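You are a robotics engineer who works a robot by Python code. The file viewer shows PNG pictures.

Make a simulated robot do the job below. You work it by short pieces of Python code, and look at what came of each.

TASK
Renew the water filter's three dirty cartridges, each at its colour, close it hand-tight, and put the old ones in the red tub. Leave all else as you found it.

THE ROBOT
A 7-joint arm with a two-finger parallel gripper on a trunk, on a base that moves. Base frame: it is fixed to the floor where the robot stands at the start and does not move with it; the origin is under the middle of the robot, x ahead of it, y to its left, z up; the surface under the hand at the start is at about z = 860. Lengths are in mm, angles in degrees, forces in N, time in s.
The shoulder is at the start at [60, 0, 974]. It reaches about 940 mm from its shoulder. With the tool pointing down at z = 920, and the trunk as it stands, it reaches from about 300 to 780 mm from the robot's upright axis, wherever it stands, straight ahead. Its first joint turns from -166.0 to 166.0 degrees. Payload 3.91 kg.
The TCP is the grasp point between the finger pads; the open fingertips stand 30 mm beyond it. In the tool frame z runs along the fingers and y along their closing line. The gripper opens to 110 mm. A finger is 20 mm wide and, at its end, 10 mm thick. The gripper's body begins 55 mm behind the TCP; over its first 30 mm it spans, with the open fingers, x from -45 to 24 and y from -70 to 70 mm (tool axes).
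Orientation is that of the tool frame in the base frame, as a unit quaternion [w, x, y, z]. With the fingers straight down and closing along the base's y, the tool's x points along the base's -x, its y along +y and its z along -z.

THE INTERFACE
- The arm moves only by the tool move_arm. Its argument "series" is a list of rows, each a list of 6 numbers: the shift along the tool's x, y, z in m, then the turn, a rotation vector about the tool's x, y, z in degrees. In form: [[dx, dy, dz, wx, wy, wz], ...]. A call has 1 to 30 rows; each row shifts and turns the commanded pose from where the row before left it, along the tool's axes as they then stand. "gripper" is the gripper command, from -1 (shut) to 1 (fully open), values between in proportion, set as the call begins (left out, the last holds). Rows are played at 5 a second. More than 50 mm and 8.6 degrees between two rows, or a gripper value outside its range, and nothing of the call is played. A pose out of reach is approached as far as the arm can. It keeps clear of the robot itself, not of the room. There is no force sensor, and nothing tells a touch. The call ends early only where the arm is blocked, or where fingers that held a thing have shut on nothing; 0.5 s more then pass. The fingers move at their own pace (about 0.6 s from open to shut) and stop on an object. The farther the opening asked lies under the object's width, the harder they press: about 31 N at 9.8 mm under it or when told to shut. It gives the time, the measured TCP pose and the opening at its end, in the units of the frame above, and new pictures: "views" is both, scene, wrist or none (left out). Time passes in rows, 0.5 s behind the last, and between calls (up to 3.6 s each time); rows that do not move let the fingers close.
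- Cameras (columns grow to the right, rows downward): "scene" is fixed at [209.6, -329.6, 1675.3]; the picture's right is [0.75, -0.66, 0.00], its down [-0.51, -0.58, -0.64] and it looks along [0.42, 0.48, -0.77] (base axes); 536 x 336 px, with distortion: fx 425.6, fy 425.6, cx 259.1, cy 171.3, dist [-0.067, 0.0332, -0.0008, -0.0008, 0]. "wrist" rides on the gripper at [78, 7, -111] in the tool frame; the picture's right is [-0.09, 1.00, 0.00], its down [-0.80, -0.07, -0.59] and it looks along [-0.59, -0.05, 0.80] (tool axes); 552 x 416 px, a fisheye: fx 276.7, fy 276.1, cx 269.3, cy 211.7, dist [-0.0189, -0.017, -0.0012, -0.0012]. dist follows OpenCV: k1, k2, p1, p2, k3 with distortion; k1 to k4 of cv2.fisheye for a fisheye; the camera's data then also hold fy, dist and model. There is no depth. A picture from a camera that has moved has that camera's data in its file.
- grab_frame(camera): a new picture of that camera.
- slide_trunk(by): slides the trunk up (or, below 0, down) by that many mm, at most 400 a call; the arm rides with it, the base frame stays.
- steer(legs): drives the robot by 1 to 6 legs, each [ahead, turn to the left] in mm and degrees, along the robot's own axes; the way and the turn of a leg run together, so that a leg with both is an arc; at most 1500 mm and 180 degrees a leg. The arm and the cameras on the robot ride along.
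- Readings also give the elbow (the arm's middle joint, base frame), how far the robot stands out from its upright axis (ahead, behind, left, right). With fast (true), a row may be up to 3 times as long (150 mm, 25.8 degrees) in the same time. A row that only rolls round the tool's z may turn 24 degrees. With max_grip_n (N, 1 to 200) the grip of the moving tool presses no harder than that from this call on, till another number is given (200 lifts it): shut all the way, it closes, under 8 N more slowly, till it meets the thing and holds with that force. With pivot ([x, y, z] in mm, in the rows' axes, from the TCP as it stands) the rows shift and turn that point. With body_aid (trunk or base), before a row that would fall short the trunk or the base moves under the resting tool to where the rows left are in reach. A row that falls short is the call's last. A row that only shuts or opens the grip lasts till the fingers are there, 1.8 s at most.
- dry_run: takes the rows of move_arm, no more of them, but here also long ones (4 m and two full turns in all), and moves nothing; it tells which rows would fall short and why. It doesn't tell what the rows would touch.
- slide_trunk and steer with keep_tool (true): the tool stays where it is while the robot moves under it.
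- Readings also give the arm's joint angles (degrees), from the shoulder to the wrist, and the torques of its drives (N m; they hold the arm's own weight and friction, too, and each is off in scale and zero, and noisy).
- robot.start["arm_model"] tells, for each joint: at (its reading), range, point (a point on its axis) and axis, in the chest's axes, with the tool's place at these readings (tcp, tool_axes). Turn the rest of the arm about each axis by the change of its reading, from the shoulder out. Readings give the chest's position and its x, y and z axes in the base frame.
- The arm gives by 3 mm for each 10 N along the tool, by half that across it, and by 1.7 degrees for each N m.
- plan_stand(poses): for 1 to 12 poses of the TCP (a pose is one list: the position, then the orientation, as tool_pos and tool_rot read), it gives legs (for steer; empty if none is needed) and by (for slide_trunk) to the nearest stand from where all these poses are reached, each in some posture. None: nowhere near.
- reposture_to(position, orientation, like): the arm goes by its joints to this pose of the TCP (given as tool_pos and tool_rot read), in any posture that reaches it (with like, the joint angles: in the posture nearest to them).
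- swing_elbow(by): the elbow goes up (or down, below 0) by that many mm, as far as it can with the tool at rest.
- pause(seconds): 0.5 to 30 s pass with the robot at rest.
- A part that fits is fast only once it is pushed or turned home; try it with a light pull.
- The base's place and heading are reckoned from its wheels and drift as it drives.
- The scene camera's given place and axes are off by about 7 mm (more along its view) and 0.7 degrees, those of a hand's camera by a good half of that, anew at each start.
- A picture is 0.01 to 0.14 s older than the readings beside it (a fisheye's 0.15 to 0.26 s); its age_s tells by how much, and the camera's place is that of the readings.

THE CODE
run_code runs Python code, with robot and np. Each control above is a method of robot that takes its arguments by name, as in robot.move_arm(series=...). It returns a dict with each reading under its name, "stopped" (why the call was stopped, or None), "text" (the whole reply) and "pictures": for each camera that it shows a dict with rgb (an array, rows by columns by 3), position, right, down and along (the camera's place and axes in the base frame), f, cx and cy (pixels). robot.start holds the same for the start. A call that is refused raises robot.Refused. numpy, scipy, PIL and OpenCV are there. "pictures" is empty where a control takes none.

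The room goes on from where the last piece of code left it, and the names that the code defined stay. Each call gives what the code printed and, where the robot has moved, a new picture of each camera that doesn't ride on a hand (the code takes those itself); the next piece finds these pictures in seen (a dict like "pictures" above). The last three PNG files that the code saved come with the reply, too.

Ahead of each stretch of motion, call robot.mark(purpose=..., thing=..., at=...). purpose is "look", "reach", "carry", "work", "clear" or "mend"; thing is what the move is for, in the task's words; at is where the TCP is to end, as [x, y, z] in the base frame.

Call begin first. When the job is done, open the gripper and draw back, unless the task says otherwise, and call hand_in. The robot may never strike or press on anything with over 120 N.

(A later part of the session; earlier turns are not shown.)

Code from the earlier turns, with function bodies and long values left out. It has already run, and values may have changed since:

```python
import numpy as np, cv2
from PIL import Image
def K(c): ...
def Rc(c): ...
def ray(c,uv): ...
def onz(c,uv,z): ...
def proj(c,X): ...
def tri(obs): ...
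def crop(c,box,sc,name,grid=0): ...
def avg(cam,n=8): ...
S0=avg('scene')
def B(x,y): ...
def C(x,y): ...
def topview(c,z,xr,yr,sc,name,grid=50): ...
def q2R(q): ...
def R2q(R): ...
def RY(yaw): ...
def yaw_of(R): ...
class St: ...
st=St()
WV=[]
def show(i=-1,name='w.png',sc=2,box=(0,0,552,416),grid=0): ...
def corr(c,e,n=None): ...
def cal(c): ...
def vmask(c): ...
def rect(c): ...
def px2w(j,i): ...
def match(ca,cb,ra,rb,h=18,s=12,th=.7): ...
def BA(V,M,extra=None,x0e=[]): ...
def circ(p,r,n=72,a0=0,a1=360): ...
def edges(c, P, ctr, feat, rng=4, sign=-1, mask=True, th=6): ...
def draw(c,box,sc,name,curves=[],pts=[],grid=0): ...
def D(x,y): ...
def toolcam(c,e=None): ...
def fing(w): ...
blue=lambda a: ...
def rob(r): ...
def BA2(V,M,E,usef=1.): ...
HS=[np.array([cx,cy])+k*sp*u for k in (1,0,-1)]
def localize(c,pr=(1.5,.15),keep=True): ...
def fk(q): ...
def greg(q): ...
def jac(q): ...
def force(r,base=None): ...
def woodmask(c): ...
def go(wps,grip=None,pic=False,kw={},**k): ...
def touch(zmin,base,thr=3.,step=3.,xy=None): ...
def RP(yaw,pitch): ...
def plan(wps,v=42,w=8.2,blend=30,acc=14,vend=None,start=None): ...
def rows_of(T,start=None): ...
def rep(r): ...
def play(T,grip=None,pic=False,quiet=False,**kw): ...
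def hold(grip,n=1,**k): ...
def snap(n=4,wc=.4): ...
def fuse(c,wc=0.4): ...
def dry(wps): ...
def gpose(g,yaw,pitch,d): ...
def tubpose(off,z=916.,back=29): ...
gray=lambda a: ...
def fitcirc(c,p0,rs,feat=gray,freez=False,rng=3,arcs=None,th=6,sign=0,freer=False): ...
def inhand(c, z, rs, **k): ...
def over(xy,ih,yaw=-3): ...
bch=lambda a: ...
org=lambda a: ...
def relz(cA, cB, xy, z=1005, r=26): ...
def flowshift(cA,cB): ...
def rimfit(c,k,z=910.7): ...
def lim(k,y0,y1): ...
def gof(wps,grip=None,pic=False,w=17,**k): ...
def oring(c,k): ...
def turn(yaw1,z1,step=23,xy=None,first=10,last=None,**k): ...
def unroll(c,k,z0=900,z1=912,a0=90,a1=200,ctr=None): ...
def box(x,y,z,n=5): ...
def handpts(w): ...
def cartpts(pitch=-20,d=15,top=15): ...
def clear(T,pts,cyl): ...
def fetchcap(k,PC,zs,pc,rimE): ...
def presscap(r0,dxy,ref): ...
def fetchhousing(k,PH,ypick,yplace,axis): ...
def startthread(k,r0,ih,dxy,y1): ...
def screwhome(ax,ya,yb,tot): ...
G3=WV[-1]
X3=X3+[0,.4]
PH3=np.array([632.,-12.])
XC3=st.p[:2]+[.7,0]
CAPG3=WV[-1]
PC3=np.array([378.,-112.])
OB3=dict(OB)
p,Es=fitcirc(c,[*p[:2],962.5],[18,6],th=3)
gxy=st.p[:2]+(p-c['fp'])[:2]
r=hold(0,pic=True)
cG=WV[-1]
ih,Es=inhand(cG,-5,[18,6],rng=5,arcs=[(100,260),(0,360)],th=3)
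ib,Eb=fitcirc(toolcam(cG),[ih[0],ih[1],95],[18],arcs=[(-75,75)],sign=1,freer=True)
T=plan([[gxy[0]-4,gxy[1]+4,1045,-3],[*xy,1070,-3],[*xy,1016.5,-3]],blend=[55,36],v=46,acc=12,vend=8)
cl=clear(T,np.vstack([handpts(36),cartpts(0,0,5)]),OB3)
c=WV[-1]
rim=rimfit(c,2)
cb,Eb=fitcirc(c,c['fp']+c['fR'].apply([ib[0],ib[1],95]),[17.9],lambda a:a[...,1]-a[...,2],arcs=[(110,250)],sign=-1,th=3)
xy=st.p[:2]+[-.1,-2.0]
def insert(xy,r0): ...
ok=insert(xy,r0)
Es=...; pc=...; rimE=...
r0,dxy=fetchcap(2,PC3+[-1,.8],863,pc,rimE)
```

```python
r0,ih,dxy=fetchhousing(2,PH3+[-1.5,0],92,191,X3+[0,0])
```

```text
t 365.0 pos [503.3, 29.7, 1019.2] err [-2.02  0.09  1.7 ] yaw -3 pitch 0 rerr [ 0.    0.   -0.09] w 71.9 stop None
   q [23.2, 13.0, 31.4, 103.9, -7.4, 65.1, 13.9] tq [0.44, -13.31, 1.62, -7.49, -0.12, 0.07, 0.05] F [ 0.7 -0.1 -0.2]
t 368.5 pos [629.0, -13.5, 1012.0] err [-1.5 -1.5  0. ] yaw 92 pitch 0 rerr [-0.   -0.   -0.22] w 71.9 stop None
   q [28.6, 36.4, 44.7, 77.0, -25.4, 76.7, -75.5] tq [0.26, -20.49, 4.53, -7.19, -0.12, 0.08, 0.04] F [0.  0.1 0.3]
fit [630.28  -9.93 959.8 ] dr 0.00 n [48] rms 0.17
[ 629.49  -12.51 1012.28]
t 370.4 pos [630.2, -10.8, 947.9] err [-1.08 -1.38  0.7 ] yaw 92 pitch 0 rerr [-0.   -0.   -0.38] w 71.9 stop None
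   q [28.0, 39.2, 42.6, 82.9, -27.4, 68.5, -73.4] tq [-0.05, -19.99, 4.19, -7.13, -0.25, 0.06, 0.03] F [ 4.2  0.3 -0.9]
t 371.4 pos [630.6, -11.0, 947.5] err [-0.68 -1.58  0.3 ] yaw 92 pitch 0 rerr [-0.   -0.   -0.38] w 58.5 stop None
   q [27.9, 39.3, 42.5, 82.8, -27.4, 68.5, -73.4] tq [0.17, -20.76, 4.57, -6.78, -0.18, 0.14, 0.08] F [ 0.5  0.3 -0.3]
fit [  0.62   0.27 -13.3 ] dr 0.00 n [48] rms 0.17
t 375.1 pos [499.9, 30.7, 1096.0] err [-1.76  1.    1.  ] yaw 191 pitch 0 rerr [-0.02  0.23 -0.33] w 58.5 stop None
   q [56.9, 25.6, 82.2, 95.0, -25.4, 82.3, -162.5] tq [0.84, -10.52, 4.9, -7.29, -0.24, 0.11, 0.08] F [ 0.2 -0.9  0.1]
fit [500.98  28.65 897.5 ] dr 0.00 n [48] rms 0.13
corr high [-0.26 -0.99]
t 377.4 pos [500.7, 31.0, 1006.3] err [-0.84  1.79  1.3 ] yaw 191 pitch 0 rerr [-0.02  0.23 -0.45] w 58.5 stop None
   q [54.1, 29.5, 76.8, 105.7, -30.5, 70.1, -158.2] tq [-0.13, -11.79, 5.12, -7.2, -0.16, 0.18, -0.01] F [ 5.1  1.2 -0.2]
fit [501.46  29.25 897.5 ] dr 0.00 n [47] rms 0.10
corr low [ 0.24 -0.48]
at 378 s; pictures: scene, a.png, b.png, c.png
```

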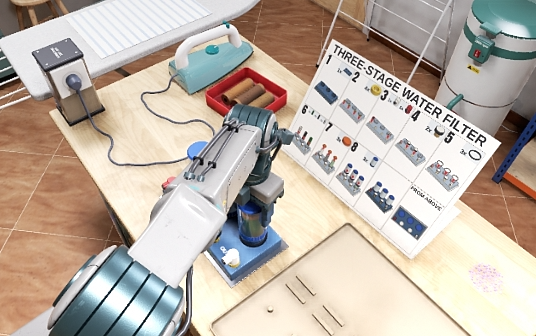

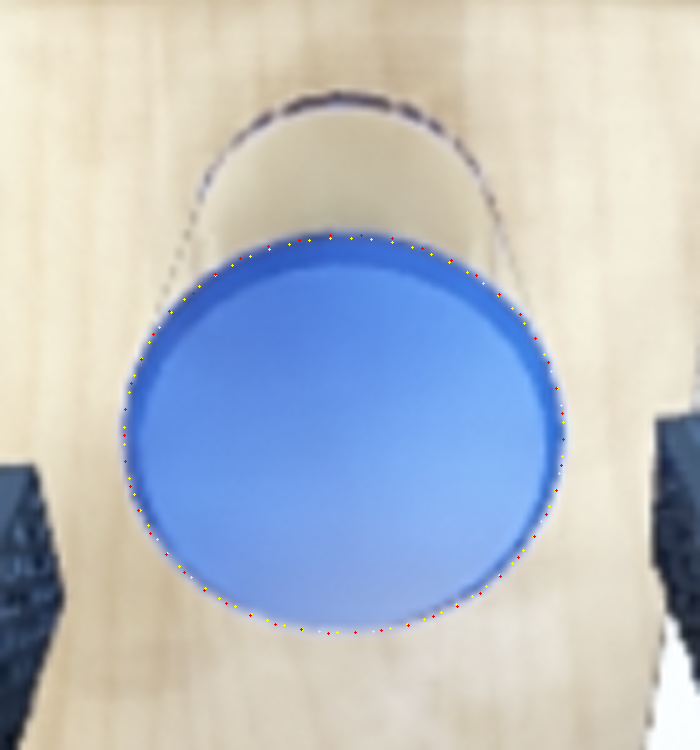

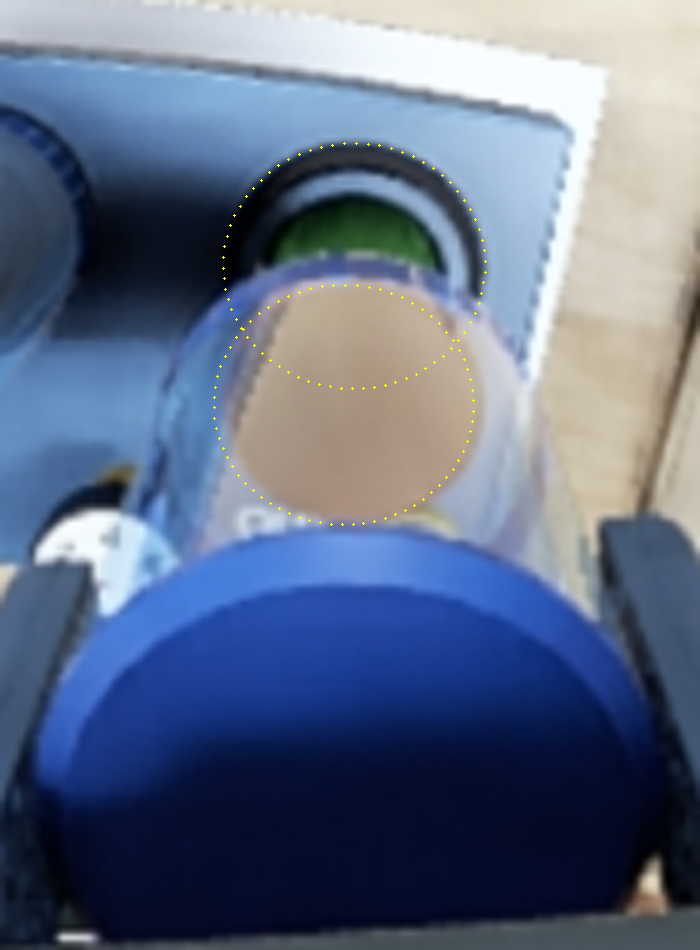

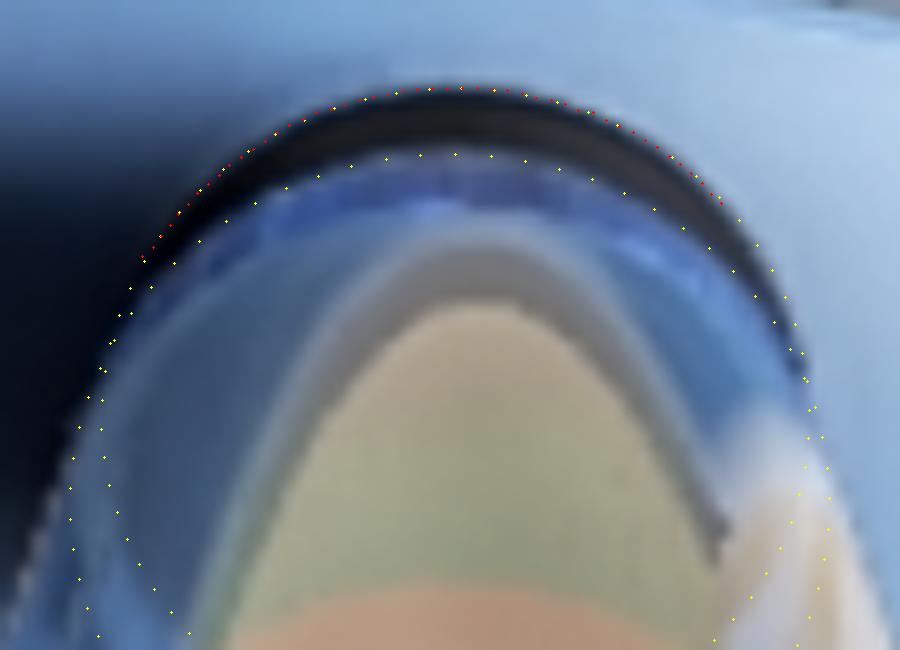

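```python
_loc=localize
def localize(c,**k):
    try: return _loc(c,**k)
    except Exception as e: print('no fix',e)
AX3=startthread(2,r0,ih,dxy,-158); print(AX3); localize(G3,pr=(3,1))
```

```text
t 378.8 pos [500.5, 29.1, 998.0] err [-1.28  0.37  2.3 ] yaw 191 pitch 0 rerr [-0.02  0.23 -0.45] w 58.8 stop None
   q [53.7, 30.0, 76.2, 106.5, -31.2, 69.0, -157.8] tq [0.47, -11.0, 4.75, -5.54, -0.02, -0.32, 0.08] F [ 0.6  0.  -5.2]
[-4.41 -1.17 -4.89  0.61 -1.25 -0.09]
t 380.9 pos [500.2, 30.4, 996.6] err [-2.38  1.16  1.5 ] yaw 101 pitch 0 rerr [ 0.25 -0.06 -0.13] w 58.4 stop None
   q [40.3, 18.4, 53.3, 106.6, -16.2, 63.1, -81.8] tq [0.69, -10.85, 2.08, -7.43, -0.41, -0.15, 0.02] F [ 6.2 -0.5 -3. ]
t 383.8 pos [501.2, 28.4, 995.2] err [-0.56 -0.2   2.6 ] yaw -158 pitch 0 rerr [-0.04  0.22 -0.57] w 58.4 stop None
   q [6.1, 12.6, 11.3, 106.7, -2.8, 61.1, 165.0] tq [-0.83, -11.25, 1.21, -6.54, 0.23, -0.24, 0.07] F [ 5.1  2.3 -5.6]
n 17 tcp [499.07  26.75 998.13] cmd [501.78  28.73 995.7 ] yaw 191.0 rot [ 0.44 -1.08  0.08]
n 9 tcp [501.61  29.27 997.89] cmd [501.76  28.6  992.6 ] yaw -158.0 rot [ 0.41  0.49 -0.34]
[502.44  28.58]
n 11 tcp [494.61  24.65 987.25] cmd [502.32  29.16 988.  ] yaw -167.0 rot [ 0.64 -0.58  0.97]
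at 384 s; pictures: scene, b.png
```

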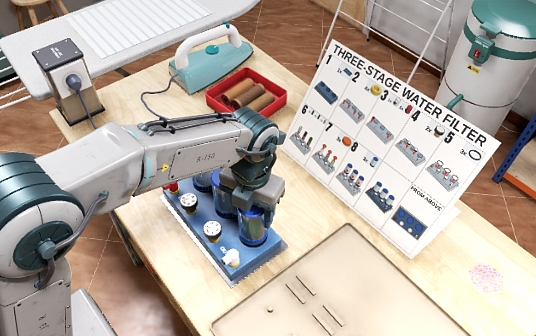

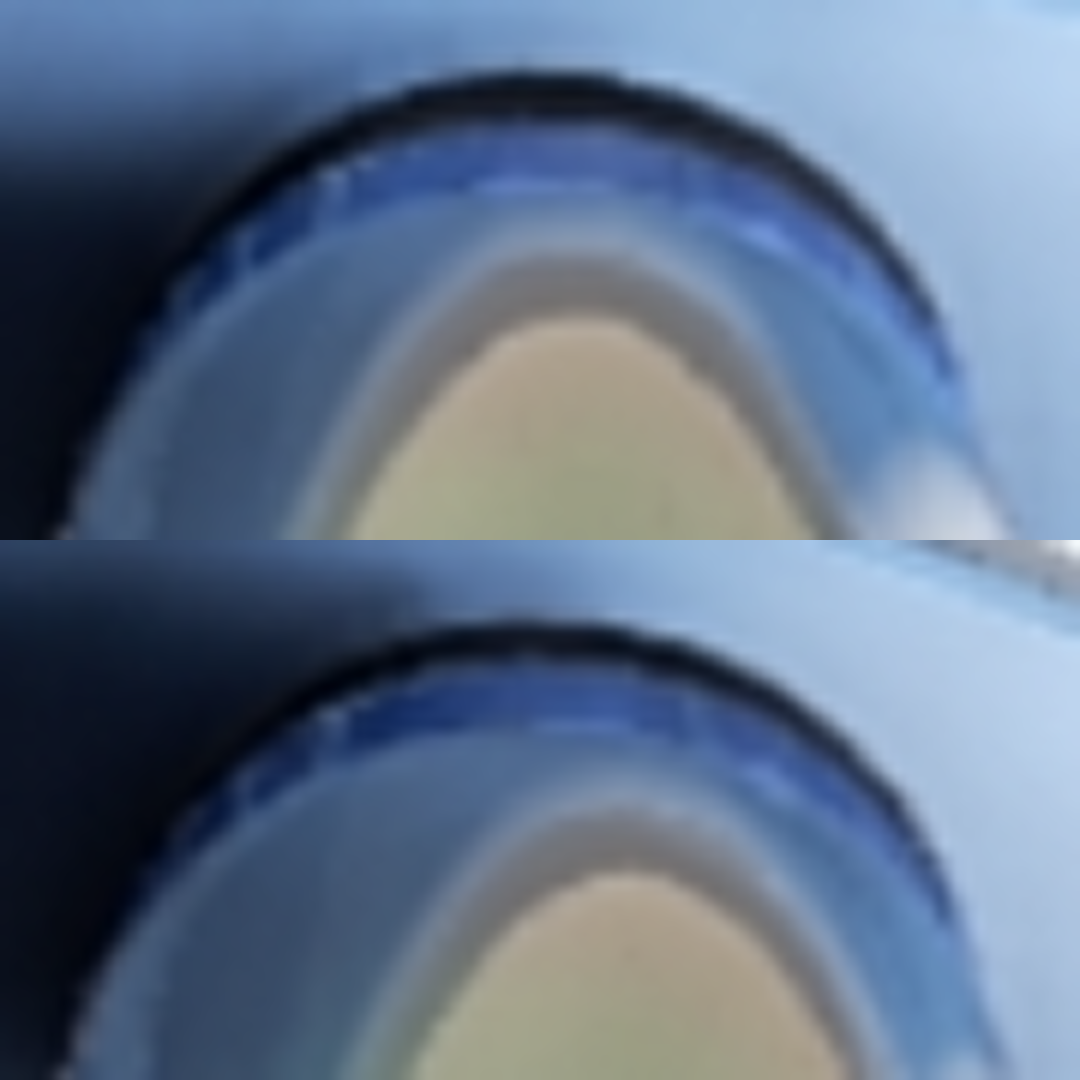

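```python
screwhome(np.array([502.1,29.1]),195,-163,349)
```

```text
t 393.4 pos [499.7, 30.0, 991.4] err [-2.4  0.9  0.5] yaw -163 pitch 0 rerr [-0.1  -0.13 -0.56] w 58.1 stop None
   q [4.1, 12.4, 9.1, 107.2, -2.4, 60.5, 169.6] tq [-0.84, -13.41, 1.19, -5.54, 0.26, 0.55, 0.1] F [-2.7  1.8 -2.8]
t 403.3 pos [499.6, 28.6, 989.8] err [-2.5 -0.5  1.9] yaw -163 pitch 0 rerr [-0.11 -0.02 -0.45] w 57.9 stop None
   q [4.1, 12.7, 9.1, 107.6, -2.4, 59.8, 169.2] tq [0.28, -14.61, -0.01, -7.49, -0.36, -0.76, 0.11] F [ 0.2 -0.6 -2. ]
t 406.1 pos [501.1, 29.3, 988.5] err [-1.   0.2  0.3] yaw -98 pitch 0 rerr [-0.01 -0.16 -0.19] w 58.1 stop None
   q [12.7, 13.2, 19.2, 107.5, -5.1, 59.9, 106.8] tq [0.64, -14.43, 1.36, -6.87, -0.02, -0.2, -0.02] F [-1.9 -0.6 -1.2]
t 407.3 pos [501.1, 29.3, 988.3] err [-1.    0.2   0.29] yaw -121 pitch 0 rerr [-0.26 -0.01  0.49] w 58.1 stop None
   q [9.6, 13.0, 15.6, 107.5, -4.3, 60.0, 128.3] tq [0.75, -13.47, 0.59, -6.41, 0.56, 1.38, 0.47] F [ 0.1 -0.1  1.1]
total 1088
t 408.1 pos [500.1, 28.8, 988.7] err [-2.   -0.3   0.76] yaw -129 pitch 0 rerr [-0.31  0.11  1.87] w 57.7 stop None
   q [8.7, 13.0, 14.5, 107.4, -4.0, 60.2, 134.7] tq [1.45, -15.76, 0.07, -7.57, 0.6, 0.0, 1.09] F [-2.4 -0.3  1.6]
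total 1096
[1.28, -15.6, 0.26, -8.44, 0.59, -0.03, 0.86]
at 409 s; pictures: scene, b.png
```

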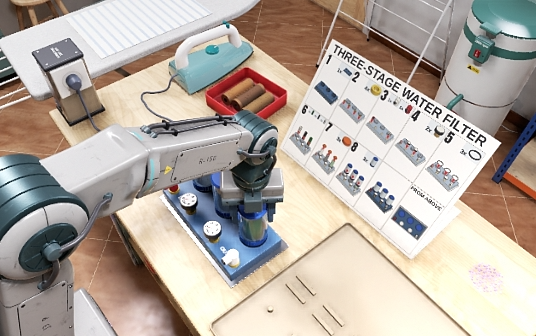

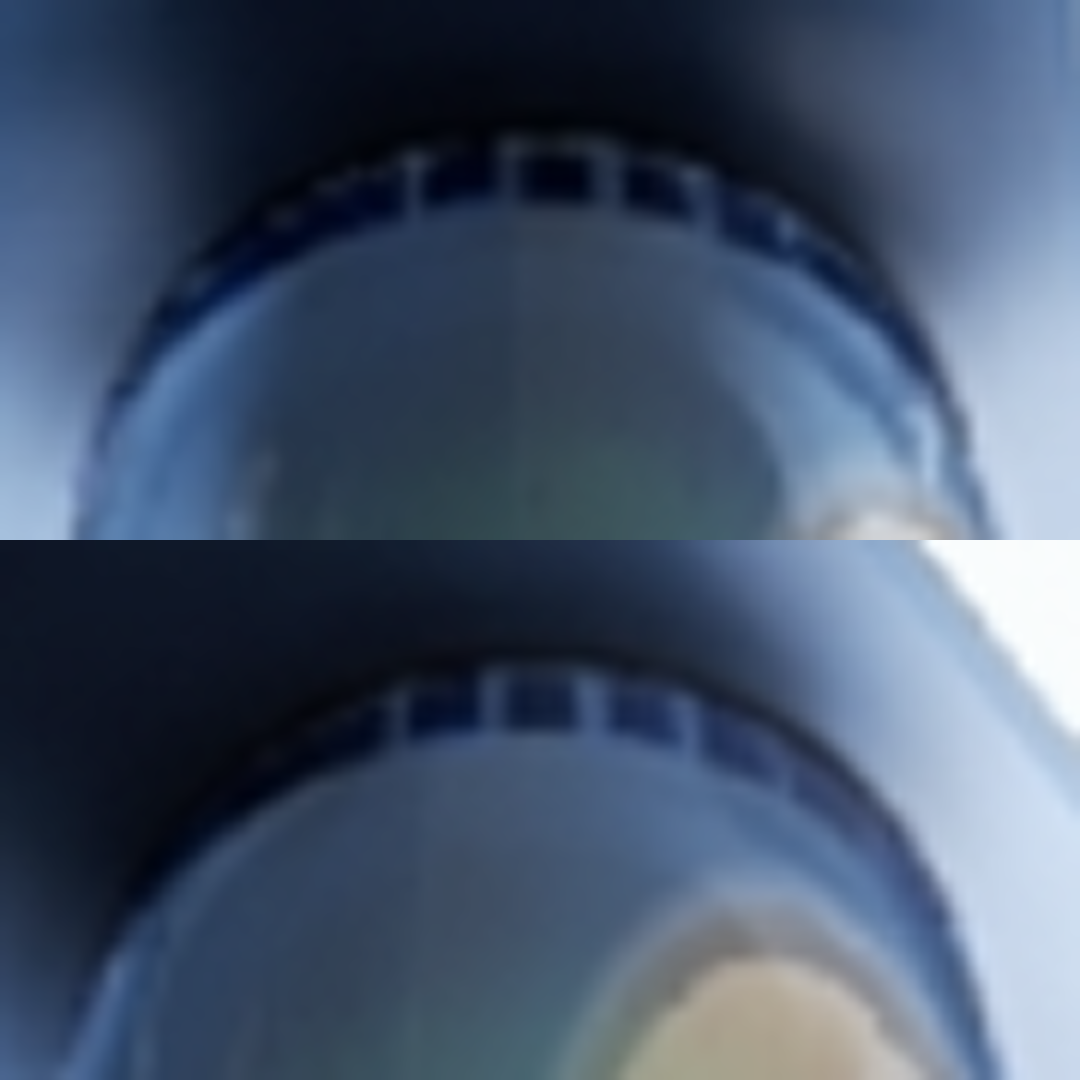

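```python
robot.mark(purpose='clear',thing='third filter housing',at=[350,220,1150])
hold(73)
xy=st.p[:2].copy()
go([[*xy,1060,-126]],acc=12,vend=30)
r=go([[xy[0]-15,xy[1]+15,1125,-112],[350,220,1150,-45]],blend=50,acc=20,grip=110,pic=True)
S1=avg('scene',6)
Image.fromarray(np.hstack([crop(k,(150,130,300,295),5,None) for k in (S0,S1)])).save('a.png')
crop(S1,(0,0,536,336),3,'b.png'); show(-1,'c.png')
for k in range(3):
    for Sq in (S0,S1): fitcirc(Sq,[*HS[k],1001],[29.35],blue,sign=-1,rng=2,th=14)
```

```text
t 409.1 pos [502.5, 28.2, 989.1] err [ 0.4  -0.9   1.16] yaw -129 pitch 0 rerr [ 0.    0.   -0.07] w 72.9 stop None
   q [8.6, 13.0, 14.3, 107.3, -3.8, 60.2, 136.2] tq [-0.22, -14.83, 0.79, -7.15, -0.06, 0.01, 0.07] F [-1.1  0.4 -0.1]
t 410.4 pos [502.6, 27.9, 1062.9] err [ 0.5 -1.2  2.9] yaw -126 pitch 0 rerr [ 0.   -0.26 -0.51] w 72.9 stop None
   q [8.8, 9.5, 14.2, 99.4, -2.5, 71.3, 132.4] tq [0.27, -13.08, 0.69, -7.9, -0.2, 0.18, 0.1] F [2.3 0.2 0.3]
t 413.1 pos [348.9, 221.2, 1150.4] err [-1.1  1.2  0.4] yaw -45 pitch 0 rerr [-0.19 -0.17 -0.28] w 109.9 stop None
   q [-6.1, -4.6, 29.1, 100.1, 2.0, 83.8, 80.2] tq [0.38, -7.07, 0.05, -8.03, -0.04, 0.13, 0.1] F [1.6 1.2 0.7]
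fit [ 511.63  208.72 1001.  ] dr 0.00 n [48] rms 0.43
fit [ 511.1   208.67 1001.  ] dr 0.00 n [48] rms 0.43
fit [ 506.36  119.7  1001.  ] dr 0.00 n [48] rms 0.29
fit [ 505.45  119.1  1001.  ] dr 0.00 n [48] rms 0.36
fit [ 501.22   30.49 1001.  ] dr 0.00 n [48] rms 0.27
fit [ 500.35   30.   1001.  ] dr 0.00 n [48] rms 0.26
at 414 s; pictures: scene, a.png, b.png, c.png
```

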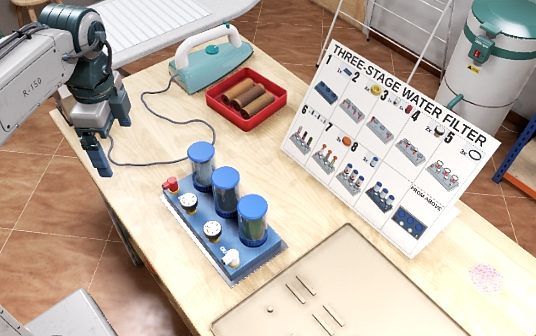

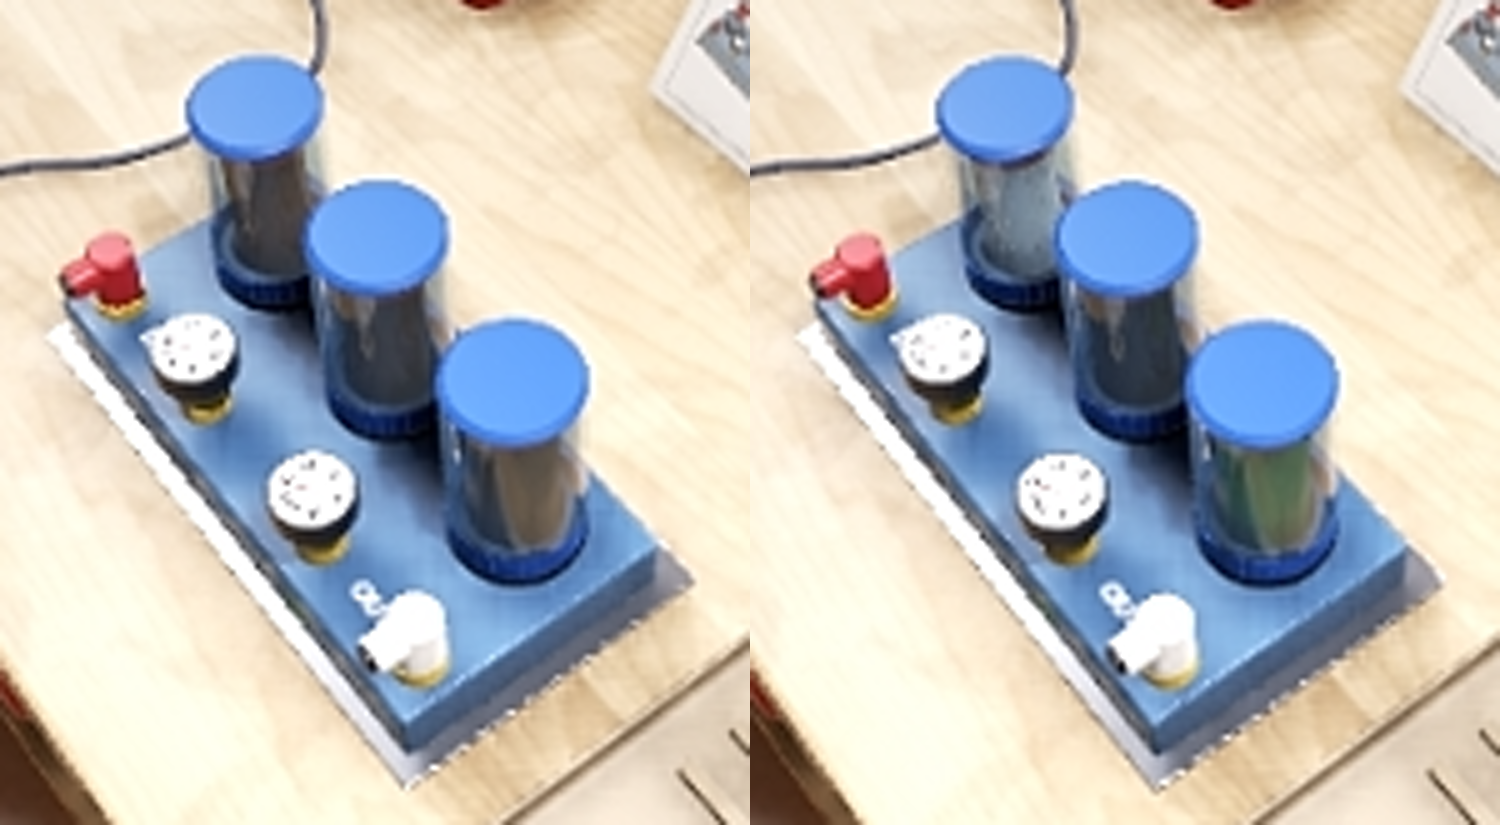

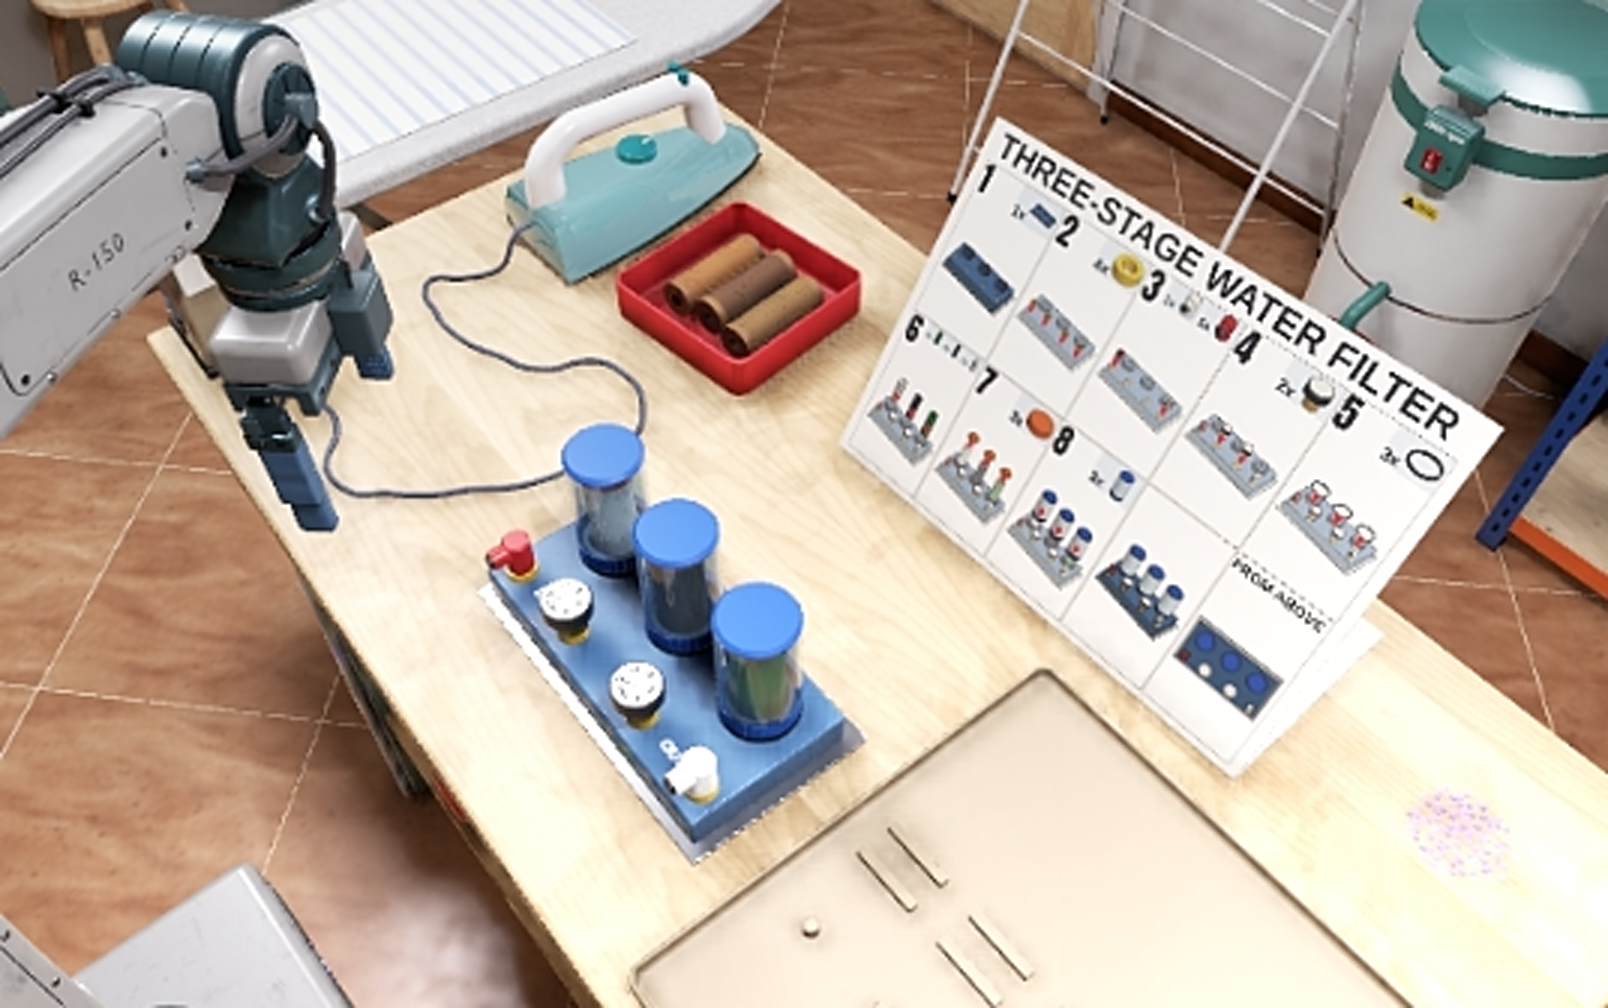

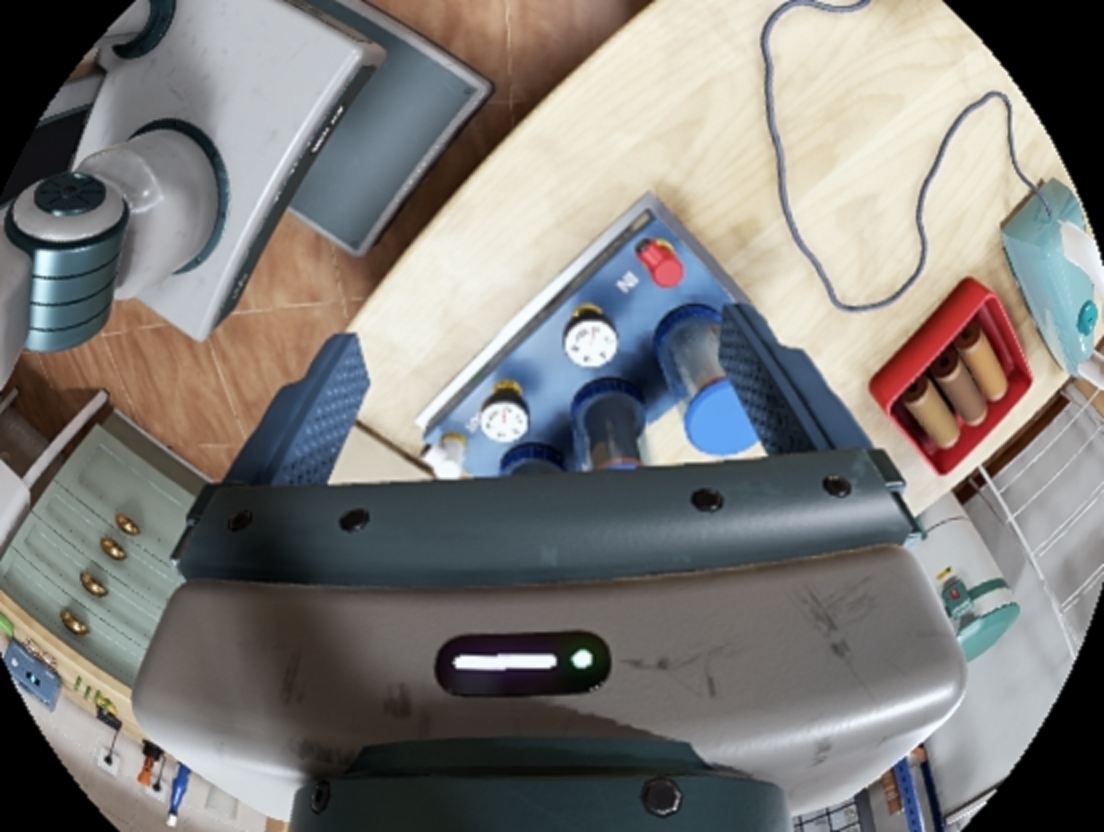

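Request:
hand_in()

```text
Handed in.
```

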